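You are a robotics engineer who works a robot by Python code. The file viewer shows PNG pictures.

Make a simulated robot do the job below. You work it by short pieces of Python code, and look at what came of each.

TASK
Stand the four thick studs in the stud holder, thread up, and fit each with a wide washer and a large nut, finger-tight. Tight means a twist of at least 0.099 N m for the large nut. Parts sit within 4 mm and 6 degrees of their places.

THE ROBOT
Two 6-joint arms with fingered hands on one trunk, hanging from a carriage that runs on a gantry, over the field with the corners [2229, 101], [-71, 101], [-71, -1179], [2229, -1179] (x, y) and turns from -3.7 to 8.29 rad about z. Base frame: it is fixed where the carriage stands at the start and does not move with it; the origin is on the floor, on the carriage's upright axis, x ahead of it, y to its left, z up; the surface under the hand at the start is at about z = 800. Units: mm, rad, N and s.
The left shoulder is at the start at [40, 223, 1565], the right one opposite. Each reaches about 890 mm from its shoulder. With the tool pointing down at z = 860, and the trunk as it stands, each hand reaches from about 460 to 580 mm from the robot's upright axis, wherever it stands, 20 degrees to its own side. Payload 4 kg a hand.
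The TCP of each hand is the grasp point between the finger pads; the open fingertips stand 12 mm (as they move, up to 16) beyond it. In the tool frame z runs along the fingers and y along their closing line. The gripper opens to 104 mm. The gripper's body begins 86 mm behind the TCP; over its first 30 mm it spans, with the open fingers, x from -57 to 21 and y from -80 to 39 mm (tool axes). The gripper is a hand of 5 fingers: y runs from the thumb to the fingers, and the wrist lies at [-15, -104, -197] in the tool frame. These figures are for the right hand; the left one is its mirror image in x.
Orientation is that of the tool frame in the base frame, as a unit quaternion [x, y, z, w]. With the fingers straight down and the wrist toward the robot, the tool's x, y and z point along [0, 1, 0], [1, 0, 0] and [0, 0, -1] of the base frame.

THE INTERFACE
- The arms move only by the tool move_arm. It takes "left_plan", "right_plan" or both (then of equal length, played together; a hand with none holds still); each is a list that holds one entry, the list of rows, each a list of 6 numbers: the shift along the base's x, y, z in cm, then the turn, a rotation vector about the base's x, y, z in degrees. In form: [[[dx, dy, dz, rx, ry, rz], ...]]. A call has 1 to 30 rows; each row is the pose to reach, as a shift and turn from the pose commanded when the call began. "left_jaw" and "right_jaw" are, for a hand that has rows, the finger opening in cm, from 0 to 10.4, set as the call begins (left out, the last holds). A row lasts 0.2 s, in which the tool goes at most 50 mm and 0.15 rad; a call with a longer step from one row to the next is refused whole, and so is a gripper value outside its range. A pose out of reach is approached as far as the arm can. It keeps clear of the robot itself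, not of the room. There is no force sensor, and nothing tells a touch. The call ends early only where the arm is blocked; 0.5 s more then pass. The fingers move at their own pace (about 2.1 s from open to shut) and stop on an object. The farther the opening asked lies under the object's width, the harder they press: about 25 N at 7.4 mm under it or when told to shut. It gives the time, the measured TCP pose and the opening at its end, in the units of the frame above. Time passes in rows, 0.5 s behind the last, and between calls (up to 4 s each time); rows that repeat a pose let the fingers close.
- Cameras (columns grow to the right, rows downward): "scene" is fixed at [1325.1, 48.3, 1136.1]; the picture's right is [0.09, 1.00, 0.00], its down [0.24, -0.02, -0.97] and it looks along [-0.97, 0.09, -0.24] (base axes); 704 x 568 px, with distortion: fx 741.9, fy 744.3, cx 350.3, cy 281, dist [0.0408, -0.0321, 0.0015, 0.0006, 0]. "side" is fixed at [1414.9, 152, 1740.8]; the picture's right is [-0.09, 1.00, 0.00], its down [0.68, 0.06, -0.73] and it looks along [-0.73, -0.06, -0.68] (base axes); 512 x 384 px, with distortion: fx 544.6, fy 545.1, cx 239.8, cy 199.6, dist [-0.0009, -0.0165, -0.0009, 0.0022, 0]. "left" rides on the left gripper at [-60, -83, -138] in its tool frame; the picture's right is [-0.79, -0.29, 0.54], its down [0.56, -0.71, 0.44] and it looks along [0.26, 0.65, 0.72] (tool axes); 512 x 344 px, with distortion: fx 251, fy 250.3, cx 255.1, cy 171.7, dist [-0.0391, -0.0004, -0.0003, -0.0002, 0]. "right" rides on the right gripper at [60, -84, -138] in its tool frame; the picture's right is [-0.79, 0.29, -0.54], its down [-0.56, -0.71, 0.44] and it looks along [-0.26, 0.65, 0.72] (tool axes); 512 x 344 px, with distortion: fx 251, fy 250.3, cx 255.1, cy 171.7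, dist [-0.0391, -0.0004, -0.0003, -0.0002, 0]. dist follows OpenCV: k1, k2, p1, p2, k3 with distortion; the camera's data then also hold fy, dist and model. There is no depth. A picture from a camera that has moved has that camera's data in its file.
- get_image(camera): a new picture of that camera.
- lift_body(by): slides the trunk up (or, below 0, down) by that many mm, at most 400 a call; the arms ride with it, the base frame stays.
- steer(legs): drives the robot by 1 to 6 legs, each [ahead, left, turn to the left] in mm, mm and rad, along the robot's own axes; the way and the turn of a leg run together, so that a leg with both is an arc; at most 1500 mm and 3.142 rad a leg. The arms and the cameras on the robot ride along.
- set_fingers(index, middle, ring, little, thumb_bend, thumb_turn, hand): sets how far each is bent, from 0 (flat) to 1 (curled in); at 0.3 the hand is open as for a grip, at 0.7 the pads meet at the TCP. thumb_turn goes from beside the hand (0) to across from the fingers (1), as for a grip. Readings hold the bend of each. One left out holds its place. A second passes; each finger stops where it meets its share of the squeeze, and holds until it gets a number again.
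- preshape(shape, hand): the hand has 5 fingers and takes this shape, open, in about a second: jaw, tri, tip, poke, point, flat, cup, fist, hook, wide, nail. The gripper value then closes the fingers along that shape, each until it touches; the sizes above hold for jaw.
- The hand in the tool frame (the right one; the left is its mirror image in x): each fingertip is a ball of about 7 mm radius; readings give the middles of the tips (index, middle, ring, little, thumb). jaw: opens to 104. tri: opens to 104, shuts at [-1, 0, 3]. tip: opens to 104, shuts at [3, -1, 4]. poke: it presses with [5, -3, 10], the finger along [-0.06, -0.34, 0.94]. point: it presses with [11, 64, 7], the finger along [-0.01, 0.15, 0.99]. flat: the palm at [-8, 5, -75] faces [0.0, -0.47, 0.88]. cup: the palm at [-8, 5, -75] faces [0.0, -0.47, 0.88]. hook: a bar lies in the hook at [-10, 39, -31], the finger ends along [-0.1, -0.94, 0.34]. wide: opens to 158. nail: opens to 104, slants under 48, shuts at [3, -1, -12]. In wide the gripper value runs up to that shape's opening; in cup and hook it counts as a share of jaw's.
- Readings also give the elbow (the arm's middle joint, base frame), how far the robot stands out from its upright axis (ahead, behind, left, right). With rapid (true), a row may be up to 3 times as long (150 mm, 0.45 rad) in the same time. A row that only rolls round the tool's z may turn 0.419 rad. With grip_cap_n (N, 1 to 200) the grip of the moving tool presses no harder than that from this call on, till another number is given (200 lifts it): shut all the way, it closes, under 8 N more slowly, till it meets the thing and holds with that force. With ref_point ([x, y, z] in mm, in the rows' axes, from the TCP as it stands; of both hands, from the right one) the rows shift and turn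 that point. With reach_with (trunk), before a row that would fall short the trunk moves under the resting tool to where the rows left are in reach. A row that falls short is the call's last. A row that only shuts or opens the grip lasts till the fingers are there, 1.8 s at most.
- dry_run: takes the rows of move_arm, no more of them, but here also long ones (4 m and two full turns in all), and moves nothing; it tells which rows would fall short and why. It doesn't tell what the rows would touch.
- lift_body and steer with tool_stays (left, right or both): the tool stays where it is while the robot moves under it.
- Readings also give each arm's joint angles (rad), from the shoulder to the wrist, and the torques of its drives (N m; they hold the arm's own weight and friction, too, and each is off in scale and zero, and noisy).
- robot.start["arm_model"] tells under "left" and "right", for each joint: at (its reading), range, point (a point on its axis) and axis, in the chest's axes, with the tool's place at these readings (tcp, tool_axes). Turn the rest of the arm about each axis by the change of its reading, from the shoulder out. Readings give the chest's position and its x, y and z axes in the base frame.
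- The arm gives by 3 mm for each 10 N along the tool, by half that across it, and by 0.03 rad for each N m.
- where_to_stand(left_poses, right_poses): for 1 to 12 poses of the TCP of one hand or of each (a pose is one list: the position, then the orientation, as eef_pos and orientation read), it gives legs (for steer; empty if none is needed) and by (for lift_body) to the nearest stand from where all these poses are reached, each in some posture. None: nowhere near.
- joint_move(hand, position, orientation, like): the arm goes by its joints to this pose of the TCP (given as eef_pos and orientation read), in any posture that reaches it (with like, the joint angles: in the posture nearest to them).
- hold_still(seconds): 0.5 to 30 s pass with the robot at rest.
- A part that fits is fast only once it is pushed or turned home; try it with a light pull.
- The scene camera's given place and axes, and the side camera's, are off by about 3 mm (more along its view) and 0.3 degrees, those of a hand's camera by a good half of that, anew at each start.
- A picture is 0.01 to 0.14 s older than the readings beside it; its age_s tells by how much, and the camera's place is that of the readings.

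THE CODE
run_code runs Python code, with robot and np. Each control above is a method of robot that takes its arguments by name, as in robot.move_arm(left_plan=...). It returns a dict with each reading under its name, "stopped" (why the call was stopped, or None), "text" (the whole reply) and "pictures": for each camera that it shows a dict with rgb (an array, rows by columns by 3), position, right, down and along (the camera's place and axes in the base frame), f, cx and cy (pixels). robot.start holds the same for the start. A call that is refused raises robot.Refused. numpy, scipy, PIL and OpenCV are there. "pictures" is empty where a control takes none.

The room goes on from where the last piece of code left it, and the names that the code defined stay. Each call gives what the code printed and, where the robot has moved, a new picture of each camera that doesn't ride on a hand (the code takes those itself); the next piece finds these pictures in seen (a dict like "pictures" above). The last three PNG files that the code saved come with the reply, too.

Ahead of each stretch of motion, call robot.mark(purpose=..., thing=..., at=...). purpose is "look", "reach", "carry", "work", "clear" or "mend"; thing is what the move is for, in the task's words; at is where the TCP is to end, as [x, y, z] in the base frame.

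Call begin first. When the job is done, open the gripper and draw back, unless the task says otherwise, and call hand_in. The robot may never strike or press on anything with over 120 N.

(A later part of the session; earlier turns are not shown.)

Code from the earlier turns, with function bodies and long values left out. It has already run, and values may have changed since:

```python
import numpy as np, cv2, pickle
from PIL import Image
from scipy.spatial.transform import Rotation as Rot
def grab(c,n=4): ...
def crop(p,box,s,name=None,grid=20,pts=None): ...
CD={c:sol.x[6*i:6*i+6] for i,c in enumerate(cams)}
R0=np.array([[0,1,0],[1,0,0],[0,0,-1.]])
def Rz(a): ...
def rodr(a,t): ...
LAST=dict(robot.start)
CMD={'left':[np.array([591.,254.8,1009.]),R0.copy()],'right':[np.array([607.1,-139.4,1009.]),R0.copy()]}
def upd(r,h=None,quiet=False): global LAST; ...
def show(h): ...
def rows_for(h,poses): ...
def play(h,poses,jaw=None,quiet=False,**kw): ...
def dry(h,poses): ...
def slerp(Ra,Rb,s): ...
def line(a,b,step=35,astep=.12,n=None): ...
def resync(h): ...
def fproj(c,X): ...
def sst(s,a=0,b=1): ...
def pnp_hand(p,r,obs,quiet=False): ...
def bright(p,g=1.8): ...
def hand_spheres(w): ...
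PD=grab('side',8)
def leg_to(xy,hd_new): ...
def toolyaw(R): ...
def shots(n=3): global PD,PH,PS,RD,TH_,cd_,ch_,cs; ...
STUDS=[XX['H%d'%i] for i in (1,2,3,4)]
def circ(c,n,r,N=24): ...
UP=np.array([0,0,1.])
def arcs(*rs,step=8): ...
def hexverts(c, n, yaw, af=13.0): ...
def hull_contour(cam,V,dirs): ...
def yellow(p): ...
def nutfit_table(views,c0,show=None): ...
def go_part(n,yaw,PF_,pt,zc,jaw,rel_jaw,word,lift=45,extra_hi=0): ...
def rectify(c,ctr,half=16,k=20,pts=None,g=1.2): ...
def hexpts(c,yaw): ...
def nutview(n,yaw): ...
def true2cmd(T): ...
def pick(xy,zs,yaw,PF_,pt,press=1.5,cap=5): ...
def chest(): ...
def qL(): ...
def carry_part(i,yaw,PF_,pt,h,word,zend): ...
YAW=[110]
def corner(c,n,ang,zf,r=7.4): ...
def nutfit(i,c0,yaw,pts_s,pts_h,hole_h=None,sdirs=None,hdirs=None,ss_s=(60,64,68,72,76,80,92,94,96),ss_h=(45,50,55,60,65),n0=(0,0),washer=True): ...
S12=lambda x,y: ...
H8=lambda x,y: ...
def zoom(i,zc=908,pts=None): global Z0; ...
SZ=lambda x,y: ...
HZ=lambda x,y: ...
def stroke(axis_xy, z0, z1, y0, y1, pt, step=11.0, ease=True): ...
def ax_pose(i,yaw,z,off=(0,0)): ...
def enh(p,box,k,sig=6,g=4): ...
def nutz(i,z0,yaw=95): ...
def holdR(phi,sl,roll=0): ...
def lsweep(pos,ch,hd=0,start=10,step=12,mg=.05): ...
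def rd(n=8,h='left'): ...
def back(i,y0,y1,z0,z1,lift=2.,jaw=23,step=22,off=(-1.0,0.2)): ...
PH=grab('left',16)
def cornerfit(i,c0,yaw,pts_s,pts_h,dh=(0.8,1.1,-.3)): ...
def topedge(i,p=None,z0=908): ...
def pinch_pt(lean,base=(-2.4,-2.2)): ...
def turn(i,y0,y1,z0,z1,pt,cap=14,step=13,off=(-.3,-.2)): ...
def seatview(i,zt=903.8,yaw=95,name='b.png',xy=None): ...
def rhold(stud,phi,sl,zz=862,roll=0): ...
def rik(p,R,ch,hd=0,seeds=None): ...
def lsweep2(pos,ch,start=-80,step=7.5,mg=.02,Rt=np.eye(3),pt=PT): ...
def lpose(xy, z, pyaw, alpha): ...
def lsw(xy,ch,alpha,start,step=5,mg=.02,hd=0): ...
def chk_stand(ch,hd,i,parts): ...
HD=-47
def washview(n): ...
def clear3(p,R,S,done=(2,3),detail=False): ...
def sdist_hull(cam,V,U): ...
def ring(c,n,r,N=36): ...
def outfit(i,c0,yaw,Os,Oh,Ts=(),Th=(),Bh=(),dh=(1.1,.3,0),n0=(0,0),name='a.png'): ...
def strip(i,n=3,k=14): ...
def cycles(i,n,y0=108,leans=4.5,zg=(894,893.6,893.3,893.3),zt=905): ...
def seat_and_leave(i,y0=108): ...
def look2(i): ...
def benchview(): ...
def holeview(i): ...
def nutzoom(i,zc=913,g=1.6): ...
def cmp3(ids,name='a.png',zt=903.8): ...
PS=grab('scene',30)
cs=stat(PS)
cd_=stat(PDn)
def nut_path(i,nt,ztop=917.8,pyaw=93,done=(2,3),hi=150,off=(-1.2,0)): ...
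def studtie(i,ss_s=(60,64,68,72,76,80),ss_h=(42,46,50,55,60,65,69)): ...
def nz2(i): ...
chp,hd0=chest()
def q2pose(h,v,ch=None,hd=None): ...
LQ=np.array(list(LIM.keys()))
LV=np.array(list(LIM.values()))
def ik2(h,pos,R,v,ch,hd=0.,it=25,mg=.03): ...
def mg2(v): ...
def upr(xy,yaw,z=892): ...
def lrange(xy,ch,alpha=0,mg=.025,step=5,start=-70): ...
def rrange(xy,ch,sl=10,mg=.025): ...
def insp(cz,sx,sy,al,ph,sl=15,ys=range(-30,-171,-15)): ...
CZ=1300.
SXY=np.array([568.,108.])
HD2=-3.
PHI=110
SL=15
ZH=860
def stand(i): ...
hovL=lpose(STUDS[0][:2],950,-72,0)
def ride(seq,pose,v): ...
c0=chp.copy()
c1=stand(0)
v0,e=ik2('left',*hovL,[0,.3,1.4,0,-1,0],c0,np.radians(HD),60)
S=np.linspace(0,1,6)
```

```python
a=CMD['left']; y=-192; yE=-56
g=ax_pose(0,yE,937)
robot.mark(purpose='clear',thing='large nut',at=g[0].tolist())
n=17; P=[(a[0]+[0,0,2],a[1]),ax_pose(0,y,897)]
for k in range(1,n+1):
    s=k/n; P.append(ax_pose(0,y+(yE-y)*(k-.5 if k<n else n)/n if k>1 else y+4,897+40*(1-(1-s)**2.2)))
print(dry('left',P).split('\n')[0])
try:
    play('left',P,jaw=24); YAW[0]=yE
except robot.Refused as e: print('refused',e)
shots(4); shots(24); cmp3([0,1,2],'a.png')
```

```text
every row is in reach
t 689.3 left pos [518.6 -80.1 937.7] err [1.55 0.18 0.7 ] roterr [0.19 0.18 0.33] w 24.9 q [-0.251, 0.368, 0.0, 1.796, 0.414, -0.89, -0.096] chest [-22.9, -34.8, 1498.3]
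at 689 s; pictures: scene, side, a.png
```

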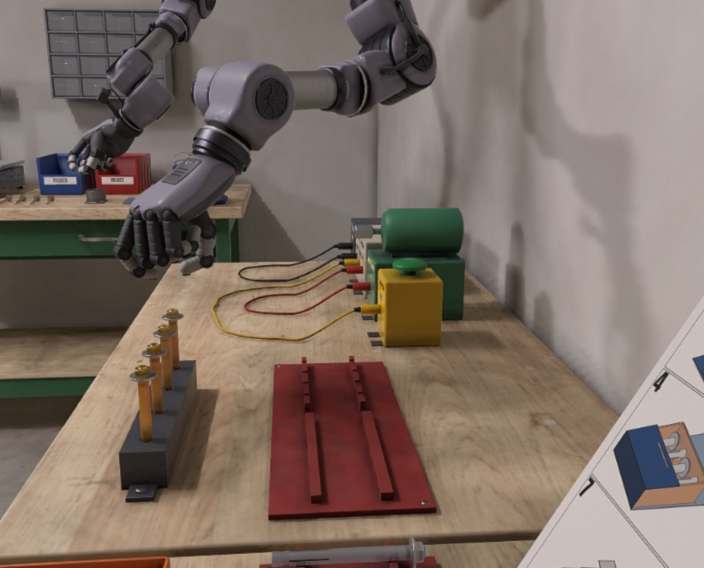

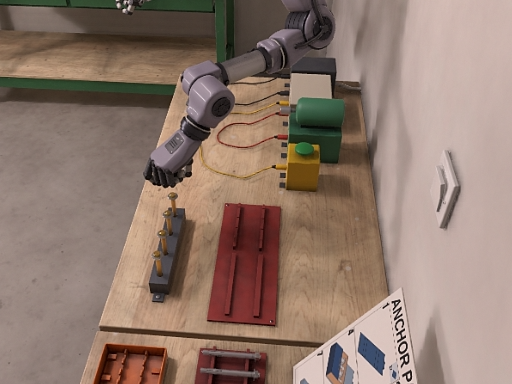

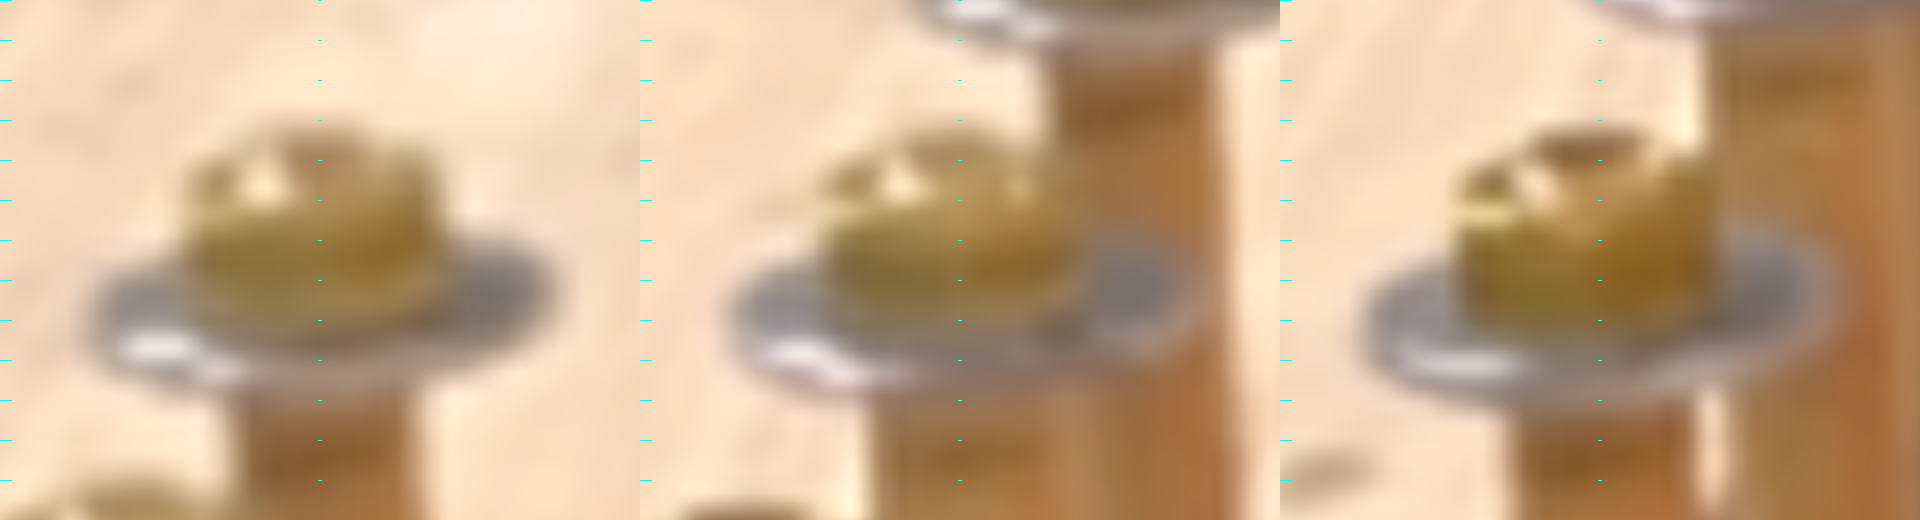

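```python
def rpose(i,back=0.,up=0.,side=0.,off=(0,0)):
    p,R=rhold(np.r_[STUDS[i][:2]+off,0],PHI+HD2,SL,ZH); return p-R[:,2]*back+[0,0,up]+R[:,1]*side,R
c1=stand(0); v=np.array([.57,-.22,.83,1.23,-1.09,-.22])
for b_,u_ in ((0,0),(20,0),(40,0),(70,5),(100,15),(130,25)):
    g=rpose(1,b_,u_); v,e=ik2('right',*g,v,stand(1),np.radians(HD2),30)
    print(b_,g[0],np.round(v,2),round(e,1),round(mg2(v),2),'open30',clear3(*g,hand_spheres(30),(0,1,2,3),True),'open104',round(clear3(*g,hand_spheres(104),(0,1,2,3))),'minz',(g[0]+hand_spheres(30)[:,:3]@g[1].T)[:,2].min())
print(clear3(*rpose(1),hand_spheres(10)[3:],(0,1,2,3),True))
vpre,e=ik2('right',*rpose(0,90,12),v,stand(0),np.radians(HD2),30); print(vpre,mg2(vpre))
chp,hd0=chest(); Hc=rodr([0,0,1.],hd0); gR=q2pose('right',vpre); print(gR)
```

```text
0 [574.17 -80.89 862.19] [ 0.57 -0.22  0.85  1.22 -1.1  -0.21] 0.0 0.08 open30 (np.float64(3.3), np.int64(2), [10.0, 44.0, -35.0]) open104 0 minz 826.0588745030457
20 [579.82 -99.37 867.37] [ 0.57 -0.19  0.86  1.24 -1.12 -0.2 ] 0.0 0.11 open30 (np.float64(12.0), np.int64(2), [8.0, 34.0, -12.0]) open104 -8 minz 831.235255405096
40 [ 585.47 -117.84  872.54] [ 0.59 -0.16  0.87  1.26 -1.14 -0.18] 0.0 0.14 open30 (np.float64(19.9), np.int64(4), [-10.0, 22.0, 3.0]) open104 3 minz 836.4116363071465
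70 [ 593.94 -145.55  885.31] [ 0.6  -0.11  0.9   1.28 -1.18 -0.15] 0.0 0.19 open30 (np.float64(37.1), np.int64(2), [7.0, 22.0, 4.0]) open104 25 minz 849.1762076602221
100 [ 602.41 -173.26  903.07] [ 0.61 -0.06  0.94  1.3  -1.22 -0.1 ] 0.0 0.24 open30 (np.float64(62.7), np.int64(2), [7.0, 22.0, 4.0]) open104 55 minz 866.9407790132977
130 [ 610.88 -200.97  920.84] [ 0.63 -0.02  0.96  1.33 -1.26 -0.06] 0.0 0.3 open30 (np.float64(92.9), np.int64(2), [7.0, 22.0, 4.0]) open104 86 minz 884.7053503663734
(np.float64(6.3), np.int64(4), [-31.0, 25.0, -37.0])
[ 0.61 -0.08  0.93  1.3  -1.21 -0.11] 0.22472495651218252
(array([ 404.06, -454.12, 1095.8 ]), array([[ 0.12,  0.89,  0.44],
       [ 0.23, -0.45,  0.86],
       [ 0.97, -0.  , -0.26]]))
at 689 s; pictures: none, as the robot has not moved
```

```python
SXY=np.array([564.,117.]); HD2=-8.; PHI=109
print(stand(0)); insp(CZ,*SXY,0,PHI,ys=range(-60,-156,-10))
c1=stand(0); c0=chp.copy(); hovL=(TH_[0],TH_[1])
v0,e=ik2('left',*hovL,qL(),c0,hd0,60); S=np.linspace(0,1,6)
ride([(np.r_[c0[:2]+(c1-c0)[:2]*s,c0[2]],HD+(HD2-HD)*s) for s in S]+[(np.r_[c1[:2],c0[2]+(CZ-c0[2])*s],HD2) for s in S],hovL,v0)
for w in (24,30): print(w,[clear3(*rpose(1,b_),hand_spheres(w)[3:],(0,1,2,3),True) for b_ in (0,10,20)])
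vpre,e=ik2('right',*rpose(0,90,12),v,stand(0),np.radians(HD2),30); print(vpre,mg2(vpre),clear3(*rpose(0,90,12),hand_spheres(104),(0,1,2,3),True))
gR=q2pose('right',vpre); print(gR[0])
```

```text
[ -60.93 -118.11 1300.  ]
R [ 0.54 -0.24  0.88  1.2  -1.07 -0.2 ] 0.0 q2 margin 0.046
  L -60 [ 0.38 -0.2   1.65  0.26 -1.5  -0.66] 0.0 q2m 0.011
  L -70 [ 0.43 -0.16  1.6   0.38 -1.57 -0.78] 0.0 q2m 0.071
  L -80 [ 0.48 -0.13  1.54  0.49 -1.64 -0.92] 0.0 q2m 0.127
  L -90 [ 0.53 -0.1   1.46  0.57 -1.71 -1.05] 0.0 q2m 0.178
  L -100 [ 0.59 -0.09  1.36  0.63 -1.78 -1.19] 0.0 q2m 0.21
  L -110 [ 0.66 -0.09  1.25  0.66 -1.85 -1.34] 0.0 q2m 0.229
  L -120 [ 0.73 -0.09  1.13  0.66 -1.91 -1.5 ] 0.0 q2m 0.25
  L -130 [ 0.8  -0.11  0.99  0.64 -1.97 -1.67] 0.0 q2m 0.265
  L -140 [ 0.88 -0.12  0.83  0.59 -2.   -1.85] 0.0 q2m 0.269
  L -150 [ 0.98 -0.15  0.62  0.52 -2.   -2.04] 0.0 q2m 0.254
[(np.float64(0.57), np.float64(0.0)), (np.float64(0.46), np.float64(0.1)), (np.float64(0.35), np.float64(0.1)), (np.float64(0.23), np.float64(0.1)), (np.float64(0.14), np.float64(0.1)), (np.float64(0.07), np.float64(0.1)), (np.float64(0.07), np.float64(0.1)), (np.float64(0.05), np.float64(0.0)), (np.float64(0.04), np.float64(0.0)), (np.float64(0.03), np.float64(0.0)), (np.float64(0.03), np.float64(0.0)), (np.float64(0.03), np.float64(0.0))] [ 0.47 -0.22  1.68  0.24 -1.68 -0.7 ]
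24 [(np.float64(9.3), np.int64(2), [10.0, 41.0, -35.0]), (np.float64(12.7), np.int64(4), [-10.0, 31.0, -12.0]), (np.float64(16.6), np.int64(4), [-10.0, 31.0, -12.0])]
30 [(np.float64(8.0), np.int64(2), [10.0, 44.0, -35.0]), (np.float64(12.1), np.int64(2), [8.0, 34.0, -12.0]), (np.float64(15.8), np.int64(2), [8.0, 34.0, -12.0])]
[ 0.56 -0.1   1.    1.26 -1.19 -0.08] 0.19329722626501394 (np.float64(50.8), np.int64(1), [7.0, 59.0, 4.0])
[ 406.53 -444.31 1095.82]
at 689 s; pictures: none, as the robot has not moved
```

```python
SXY=np.array([570.,115.]); print(stand(0))
vpre,e=ik2('right',*rpose(0,90,12),v,stand(0),np.radians(HD2),30); gR=q2pose('right',vpre)
robot.mark(purpose='reach',thing='thick stud',at=rpose(0)[0].tolist())
upd(robot.preshape(shape='tri',hand='right'))
like=[float(x) for x in np.r_[vpre[:2],0,vpre[2:]]]
try:
    r=upd(robot.joint_move(hand='right',position=gR[0].tolist(),orientation=Rot.from_matrix(gR[1]).as_quat().tolist(),like=like))
    print(r['right_eef_pos'],r['right_joint angles'],like,r['right_gripper_width'],r['left_eef_pos'],r['chest position'],r['t'])
except robot.Refused as e: print('refused',e)
```

```text
[ -66.59 -115.3  1300.  ]
[408.5, -449.5, 1095.3] [0.59, -0.093, 0.0, 0.953, 1.283, -1.192, -0.105] [0.5908856622939767, -0.09338988497173295, 0.0, 0.9552768118050585, 1.2779120434723803, -1.189731140712339, -0.09992067100490698] 102.6 [518.7, -80.2, 937.7] [-22.9, -34.9, 1498.3] 694.0
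at 694 s; pictures: scene, side
```

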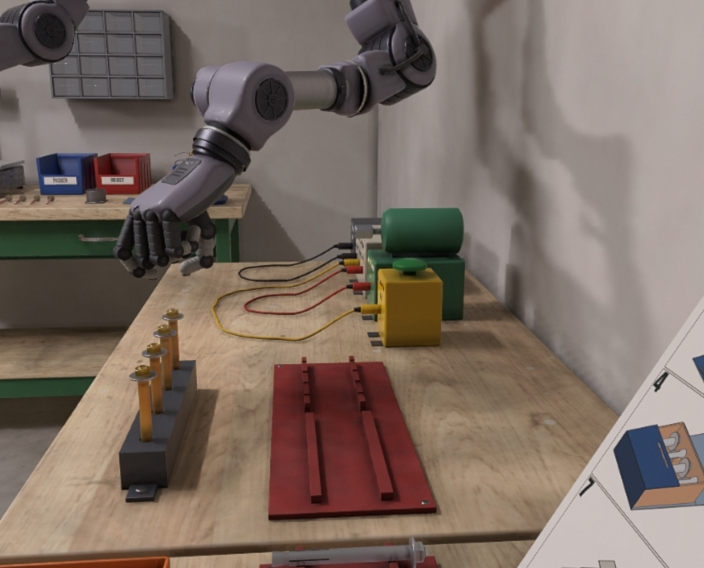

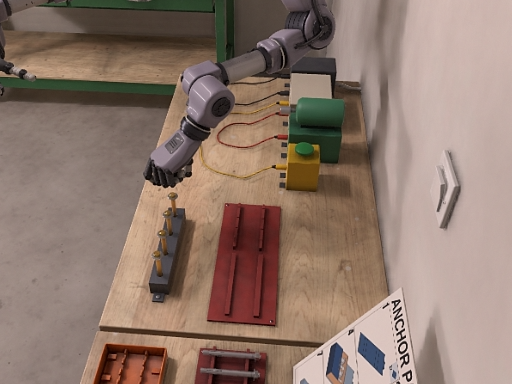

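```python
resync('right'); chp,hd0=chest()
def rel(pose,i=0):
    # same pose relative to the trunk, at the present stand
    H=Rz(np.degrees(hd0)-HD2); return (chp+H@(pose[0]-stand(i)),H@pose[1])
def dry2(PL,PR):
    return robot.dry_run(left_plan=[rows_for('left',PL)],right_plan=[rows_for('right',PR)])['text']
Y0=-56; Y1=-136
PL=line(CMD['left'],rel(ax_pose(0,Y0,937)),n=5)+[rel(ax_pose(0,Y0,z)) for z in (915,892)]+[rel(ax_pose(0,y,891)) for y in np.arange(Y0-10,Y1-11,-10)]
PR=[rel(rpose(0,90,12))]*5+[rel(rpose(0,40,0)),rel(rpose(0))]+[rel(rpose(0))]*(len(PL)-7)
print(dry2(PL,PR))
```

```text
every row is in reach
left fingertips at the last pose, as now bent (base frame): [[433.0, -366.0, 1102.0], [453.0, -386.0, 1137.0], [455.0, -402.0, 1145.0], [456.0, -418.0, 1152.0], [470.0, -376.0, 1103.0]]
right fingertips at the last pose, as now bent (base frame): [[501.0, -394.0, 1070.0], [503.0, -401.0, 1050.0], [416.0, -424.0, 1051.0], [409.0, -432.0, 1037.0], [399.0, -345.0, 1060.0]]
at 694 s; pictures: scene, side
```

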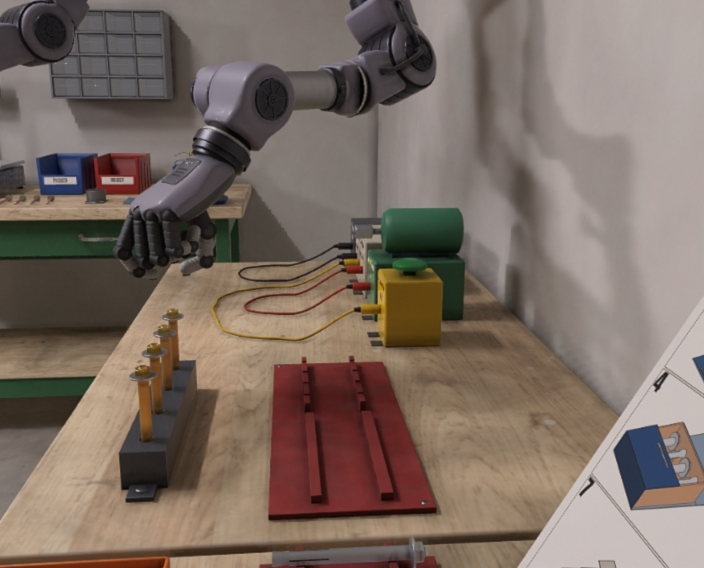

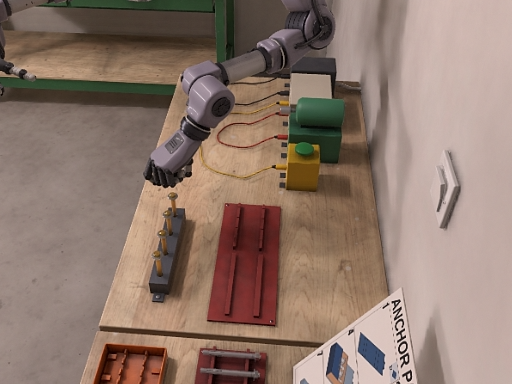

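```python
leg,_,_=leg_to(stand(0)[:2],HD2); print(leg)
r=upd(robot.steer(legs=[leg],tool_stays='left'))
print(r['chest position'],r['robot x, y, heading'],r['left_eef_pos'],r['left_joint angles'],r['right_eef_pos'],r['t'])
print('right will end at',np.array(r['right_eef_pos'])-[0,0,r['chest position'][2]-CZ],rpose(0,90,12)[0])
```

```text
[-1.6939984404870148, -93.27324029226112, 0.6800021153621583]
[-66.1, -114.3, 1497.9] [-67.7, -113.0, -0.137] [519.6, -76.0, 938.3] [0.414, -0.148, 0.0, 1.138, 0.354, -1.11, -0.895] [531.4, -163.6, 1095.4] 700.1
right will end at [ 531.4 -163.6  897.5] [ 530.54 -166.52  897.48]
at 700 s; pictures: scene, side
```

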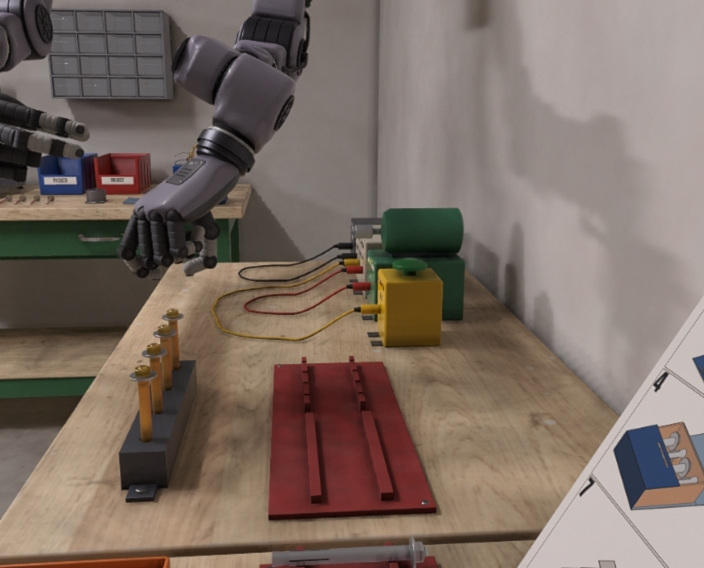

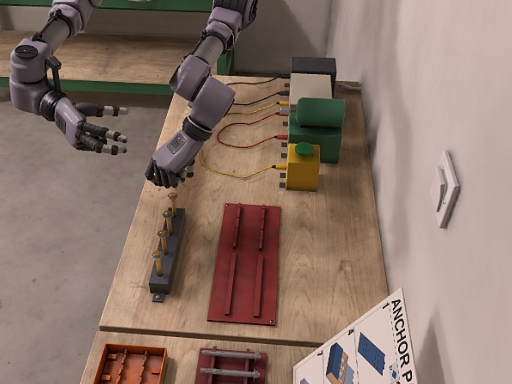

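```python
r=upd(robot.lift_body(by=float(CZ-LAST['chest position'][2]),tool_stays='left'))
print(r['chest position'],r['left_eef_pos'],r['left_joint angles'],r['right_eef_pos'],r['right_joint angles'],r['left_elbow'],r['right_elbow'],r['t'])
resync('left'); resync('right'); shots(6)
PRr=grab('right',6)
Image.fromarray(np.hstack([cv2.resize(bright(PH,1.2)['rgb'].astype(np.uint8),None,fx=1.9,fy=1.9,interpolation=cv2.INTER_CUBIC),cv2.resize(bright(PRr,1.2)['rgb'].astype(np.uint8),None,fx=1.9,fy=1.9,interpolation=cv2.INTER_CUBIC)])).save('a.png')
print(list(CD.keys()))
```

```text
[-66.2, -114.3, 1300.5] [517.1, -75.9, 939.3] [0.487, -0.215, 0.0, 1.656, 0.25, -1.669, -0.695] [530.2, -164.3, 898.3] [0.588, -0.091, 0.0, 0.958, 1.283, -1.192, -0.101] [175.8, 0.3, 1018.5] [160.9, -339.0, 1030.0] 703.6
['scene', 'side', 'left', 'right']
at 704 s; pictures: scene, side, a.png
```

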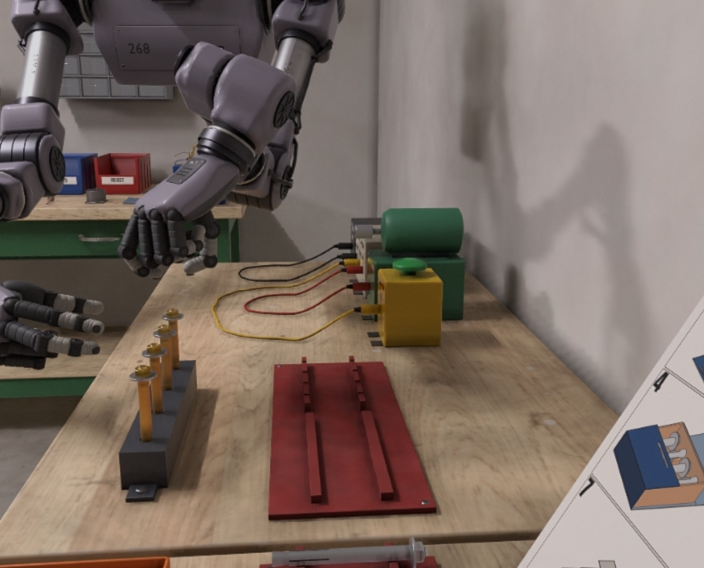

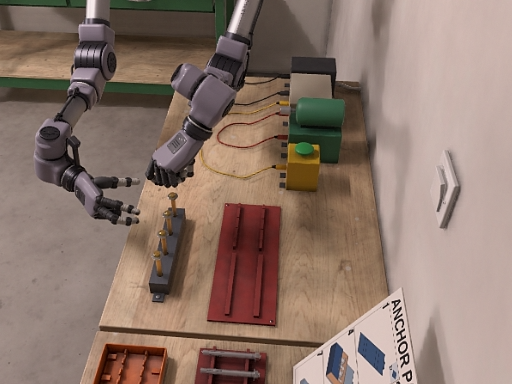

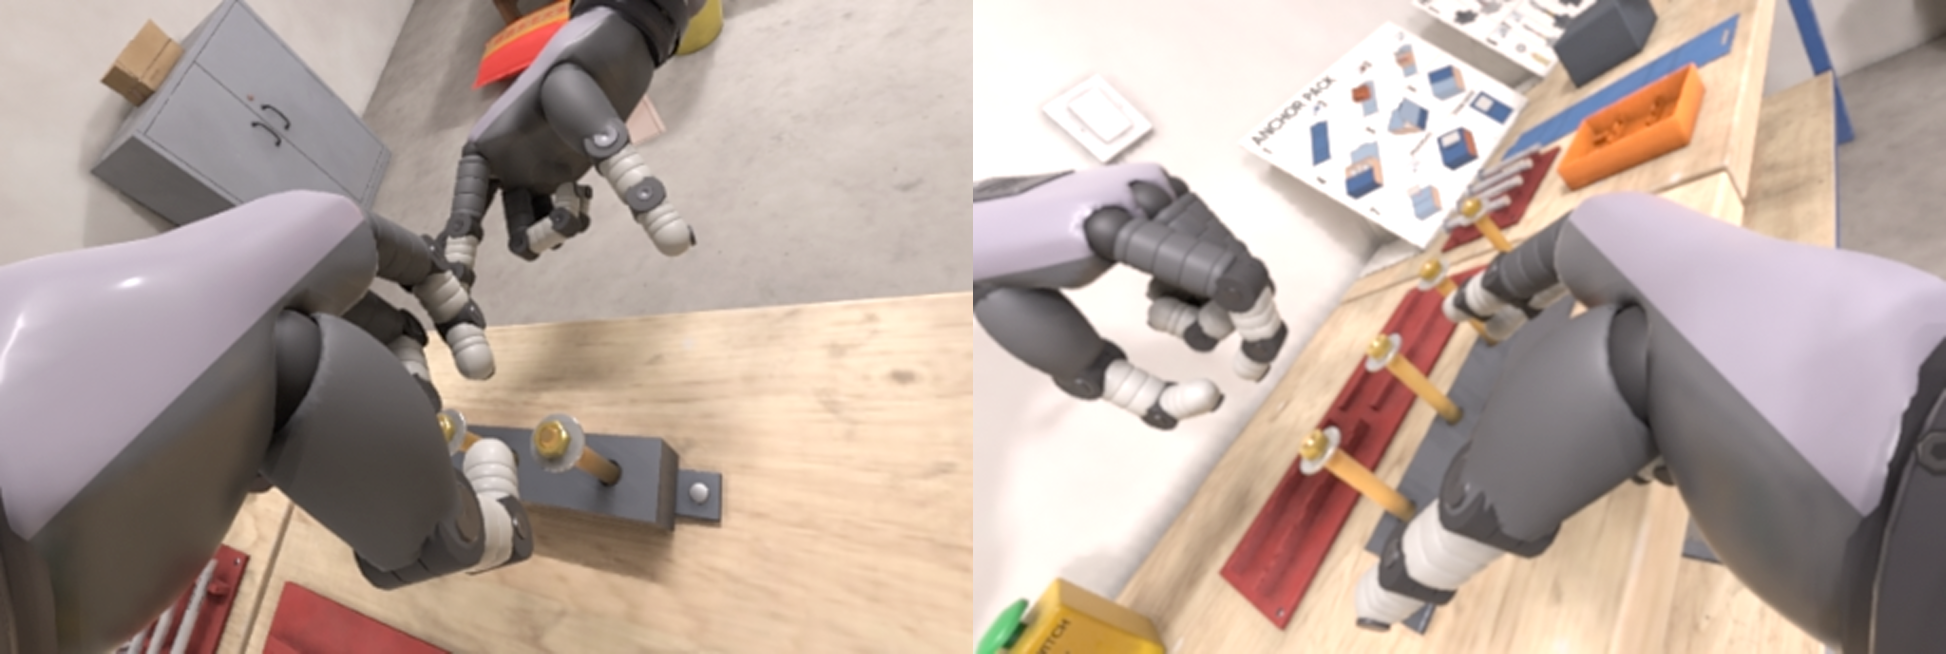

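```python
def shotsR(n=4):
    global PR_,TR_,cr_
    grab('right',1); PR_=grab('right',n); TR_,cr_=pnp_hand(PR_,LAST,[],True)
def studpts(i): return np.vstack([circ(np.r_[STUDS[i][:2],z],UP,r,12) for z,r in ((897.2,12),(836.5,5),(906,3.1))])
shotsR(10); shots(10)
def both(i,name='a.png',k=9):
    uL=fproj(ch_,np.r_[STUDS[i][:2],880])[0].astype(int); uR=fproj(cr_,np.r_[STUDS[i][:2],875])[0].astype(int)
    Image.fromarray(np.hstack([crop(bright(PH,1.2),(uL[0]-50,uL[1]-45,uL[0]+50,uL[1]+45),k,None,10,pts=fproj(ch_,studpts(i))),crop(bright(PR_,1.1),(uR[0]-55,uR[1]-45,uR[0]+55,uR[1]+45),k,None,10,pts=fproj(cr_,studpts(i)))])).save(name)
both(0); print(TH_[0],CMD['left'][0],TR_[0],CMD['right'][0])
```

```text
[517.72 -76.09 938.75] [517.1 -75.9 939.3] [ 530.08 -163.86  898.12] [ 530.2 -164.3  898.3]
at 704 s; pictures: a.png
```

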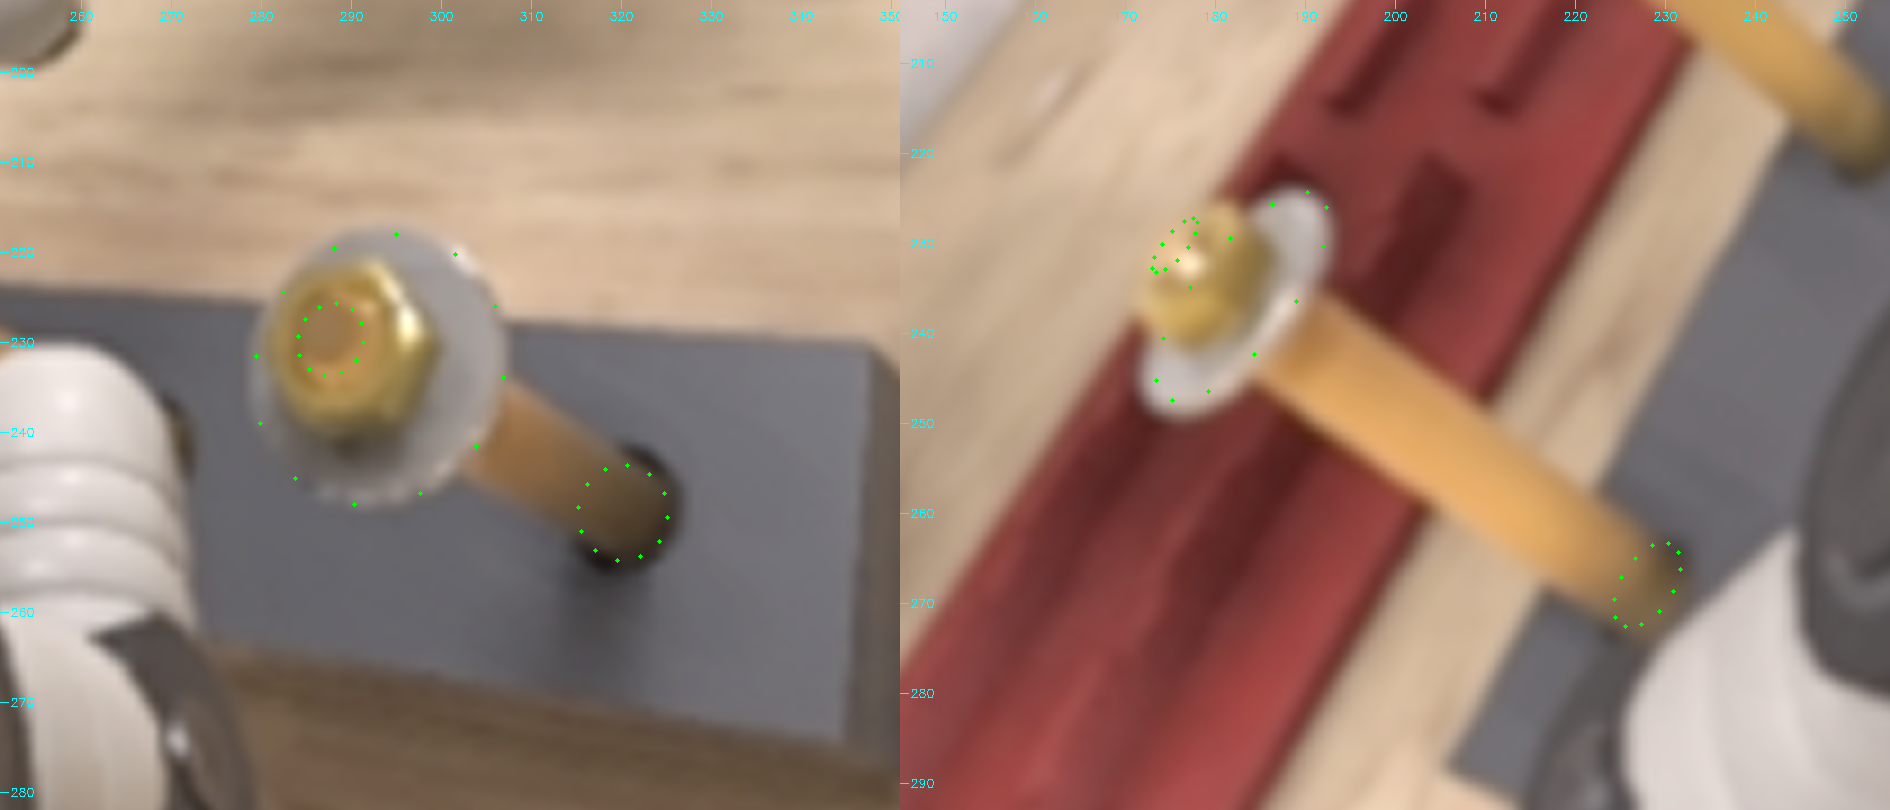

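```python
CMD['left']=[TH_[0].copy(),TH_[1].copy()]; CMD['right']=[TR_[0].copy(),TR_[1].copy()]
def play2(PL,PR,jl=None,jr=None,**kw):
    a=dict(left_plan=[rows_for('left',PL)],right_plan=[rows_for('right',PR)])
    if jl is not None: a['left_jaw']=jl/10
    if jr is not None: a['right_jaw']=jr/10
    r=robot.move_arm(**a,**kw)
    CMD['left']=[np.array(PL[-1][0],float),PL[-1][1].copy()]; CMD['right']=[np.array(PR[-1][0],float),PR[-1][1].copy()]
    upd(r); show('left'); show('right'); return r
n=12; a=CMD['left']; g=ax_pose(0,Y0,893.6); b=CMD['right']; gr=rpose(0)
PL=[];PR=[]
for k in range(1,n+1):
    s=k/n; e=sst(s,0,1.02); w=sst(s,0,.6)
    PL.append((np.r_[a[0][:2]+(g[0]-a[0])[:2]*w,a[0][2]+(g[0][2]-a[0][2])*(e if k<n else 1)],slerp(a[1],g[1],w)))
    bk=np.interp(k,[0,1,7,9,11,12],[90,88,48,26,5,0]); q=rpose(0,bk,12*sst(bk,20,90)); 
    PR.append((q[0]+(b[0]-rpose(0,90,12)[0])*(1-w),slerp(b[1],q[1],w)))
print([round(clear3(*q,hand_spheres(max(26,104-50*.2*k))[3:],(0,1,2,3))) for k,q in enumerate(PR)])
print(dry2(PL,PR).split('\n')[0])
robot.mark(purpose='reach',thing='thick stud and large nut',at=g[0].tolist())
play2(PL,PR,jl=22,jr=26)
shots(4); shots(10); shotsR(10); both(0); print(TH_[0]-CMD['left'][0],TR_[0]-CMD['right'][0],LAST['right_fingertips'])
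def sceneview(i,name='b.png'):
    u=fproj(cs,np.r_[STUDS[i][:2],875])[0].astype(int); ud=fproj(cd_,np.r_[STUDS[i][:2],875])[0].astype(int)
    Image.fromarray(np.hstack([crop(bright(PS,1.25),(u[0]-75,u[1]-55,u[0]+45,u[1]+55),8,None,10),crop(bright(PD,1.25),(ud[0]-50,ud[1]-40,ud[0]+30,ud[1]+40),11,None,10)])).save(name)
sceneview(0)
```

```text
[62, 55, 48, 42, 37, 32, 28, 22, 19, 14, 11, 9]
every row is in reach
t 706.3 left pos [517.9 -81.7 892.1] err [ 0.85 -1.42 -1.5 ] roterr [ 0.    0.   -0.03] w 20.9 q [0.443, -0.211, 0.0, 1.569, 0.257, -1.55, -0.744] chest [-66.3, -114.2, 1300.6]
t 706.3 right pos [514.1 -81.1 859.7] err [ 0.15  0.08 -2.49] roterr [ 0.17 -0.01 -0.18] w 28.2 q [0.562, -0.225, 0.0, 0.846, 1.225, -1.065, -0.216] chest [-66.3, -114.2, 1300.6]
[ 0.67 -1.   -1.49] [ 0.39  0.22 -1.54] [[7.5, 20.1, 4.5], [-10.5, 20.5, 3.3], [-26.4, -7.4, -55.2], [-41.9, -10.2, -62.0], [0.3, -21.7, 2.8]]
at 706 s; pictures: scene, side, a.png, b.png
```

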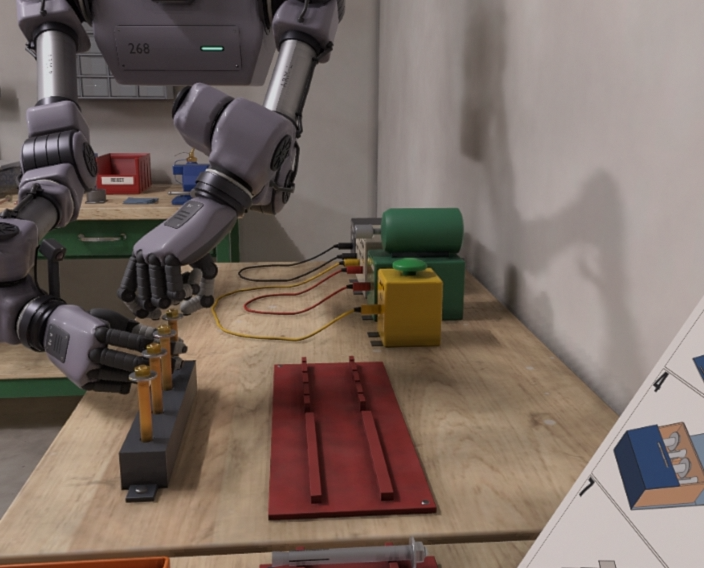

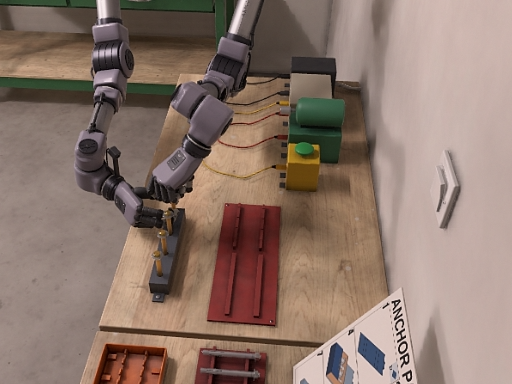

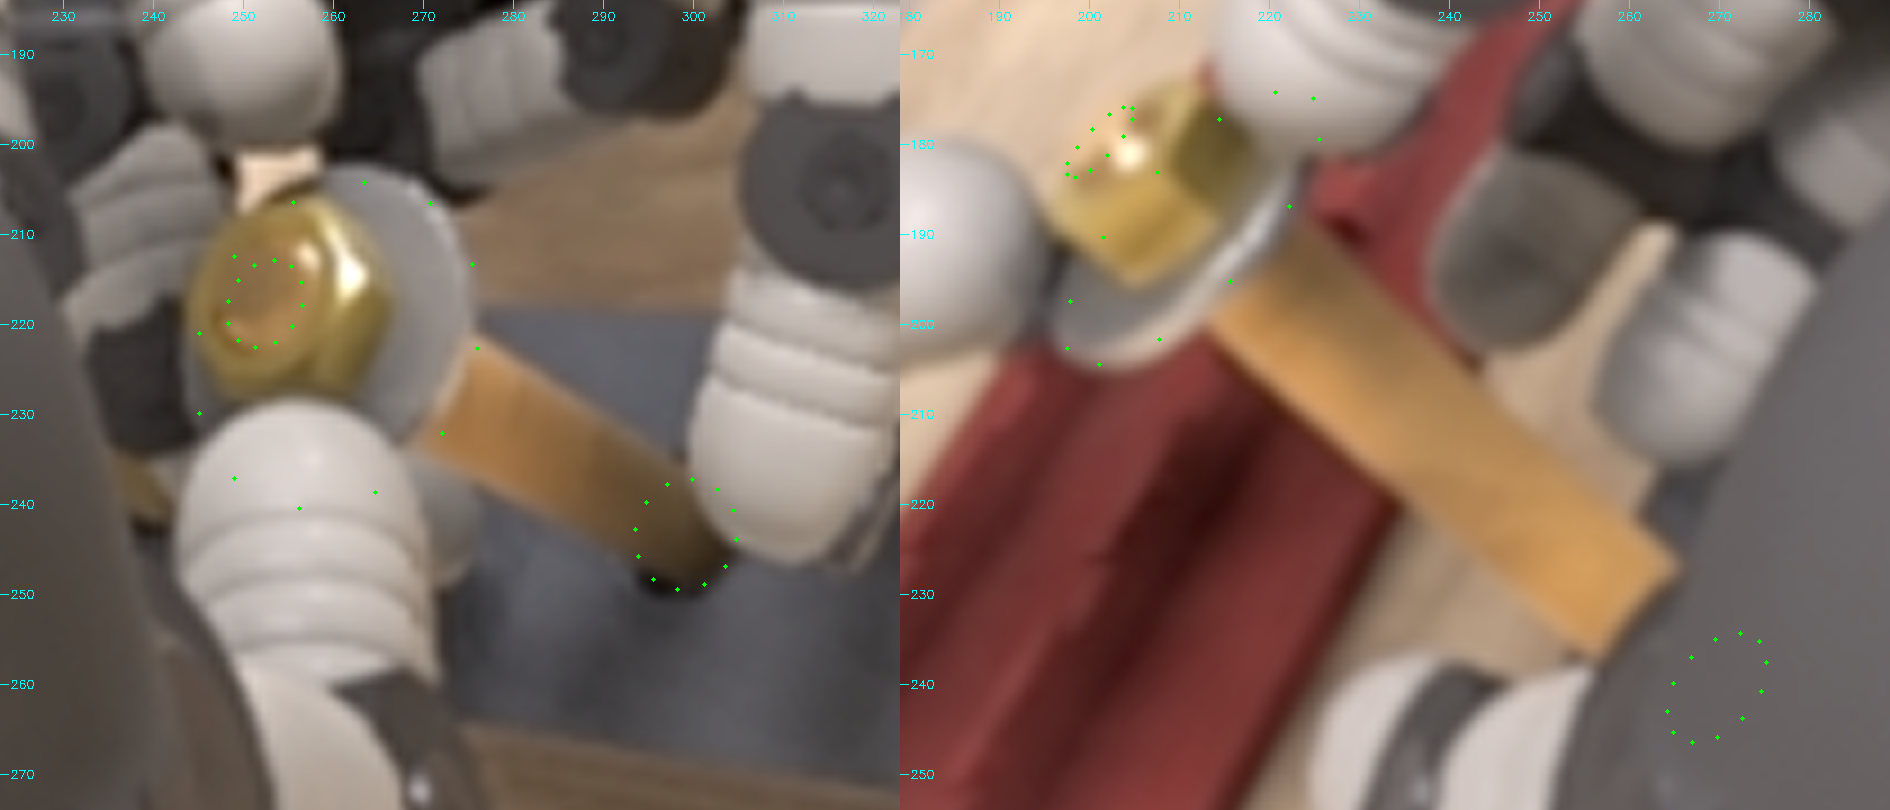

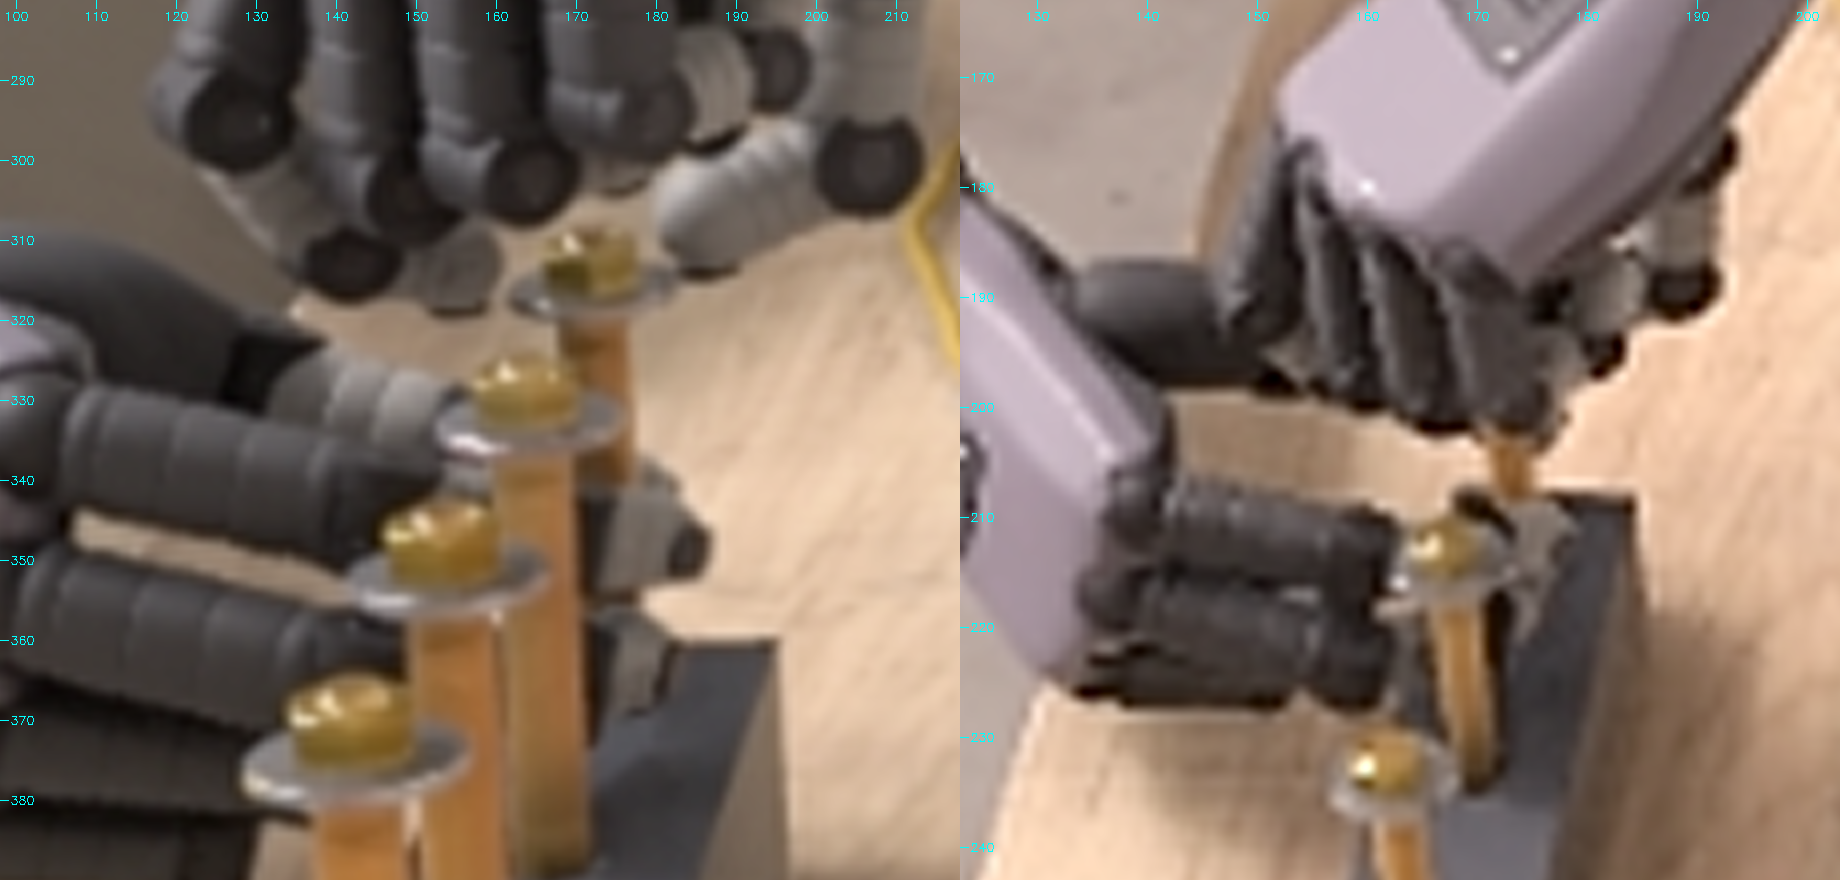

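```python
CMD['left'][0]=TH_[0].copy(); CMD['right'][0]=TR_[0].copy()
def axp(i,yaw,z,pt=(-2.8,-2.2),off=(0,0)):
    R=Rz(yaw)@R0; p=np.r_[STUDS[i][:2]+off,0]-R@np.r_[pt,0]; p[2]=z; return (p,R)
g=axp(0,Y0,893.3); gr=rpose(0)
robot.mark(purpose='work',thing='large nut',at=axp(0,Y1,891.5)[0].tolist())
play2([g,g,g,axp(0,Y0,891.8)],[gr]*4,jl=0,jr=0,grip_cap_n=200)
shots(4); shots(12); shotsR(12); both(0); print(LAST['left_fingertips'],LAST['right_fingertips'],LAST['left_joint torques'],LAST['right_joint torques'])
B4=(PH,PR_,ch_,cr_,PS,LAST)
```

```text
t 707.6 left pos [518.3 -80.7 894.8] err [0.88 0.3  3.  ] roterr [ 0.03 -0.11 -0.03] w 9.6 q [0.443, -0.211, 0.0, 1.573, 0.257, -1.553, -0.742] chest [-65.8, -114.3, 1300.7]
t 707.6 right pos [514.6 -81.8 863.1] err [ 0.65 -0.62  0.91] roterr [ 0.12 -0.17 -0.09] w 6.2 q [0.555, -0.227, 0.0, 0.866, 1.216, -1.07, -0.206] chest [-65.8, -114.3, 1300.7]
[[-7.3, 9.4, -11.7], [10.0, -4.2, -51.5], [26.2, -6.4, -58.9], [41.7, -9.6, -64.9], [-1.5, -12.9, -13.8]] [[5.1, 7.4, 4.6], [-9.9, 10.0, 4.0], [-26.4, -7.4, -55.2], [-41.9, -10.2, -62.0], [-0.5, -13.4, 3.2]] [14.11, -0.84, -1.17, 6.31, -0.25, 0.31, -0.22] [19.35, -4.73, -0.24, 8.72, 0.89, -0.03, 0.11]
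at 708 s; pictures: scene, side, a.png
```

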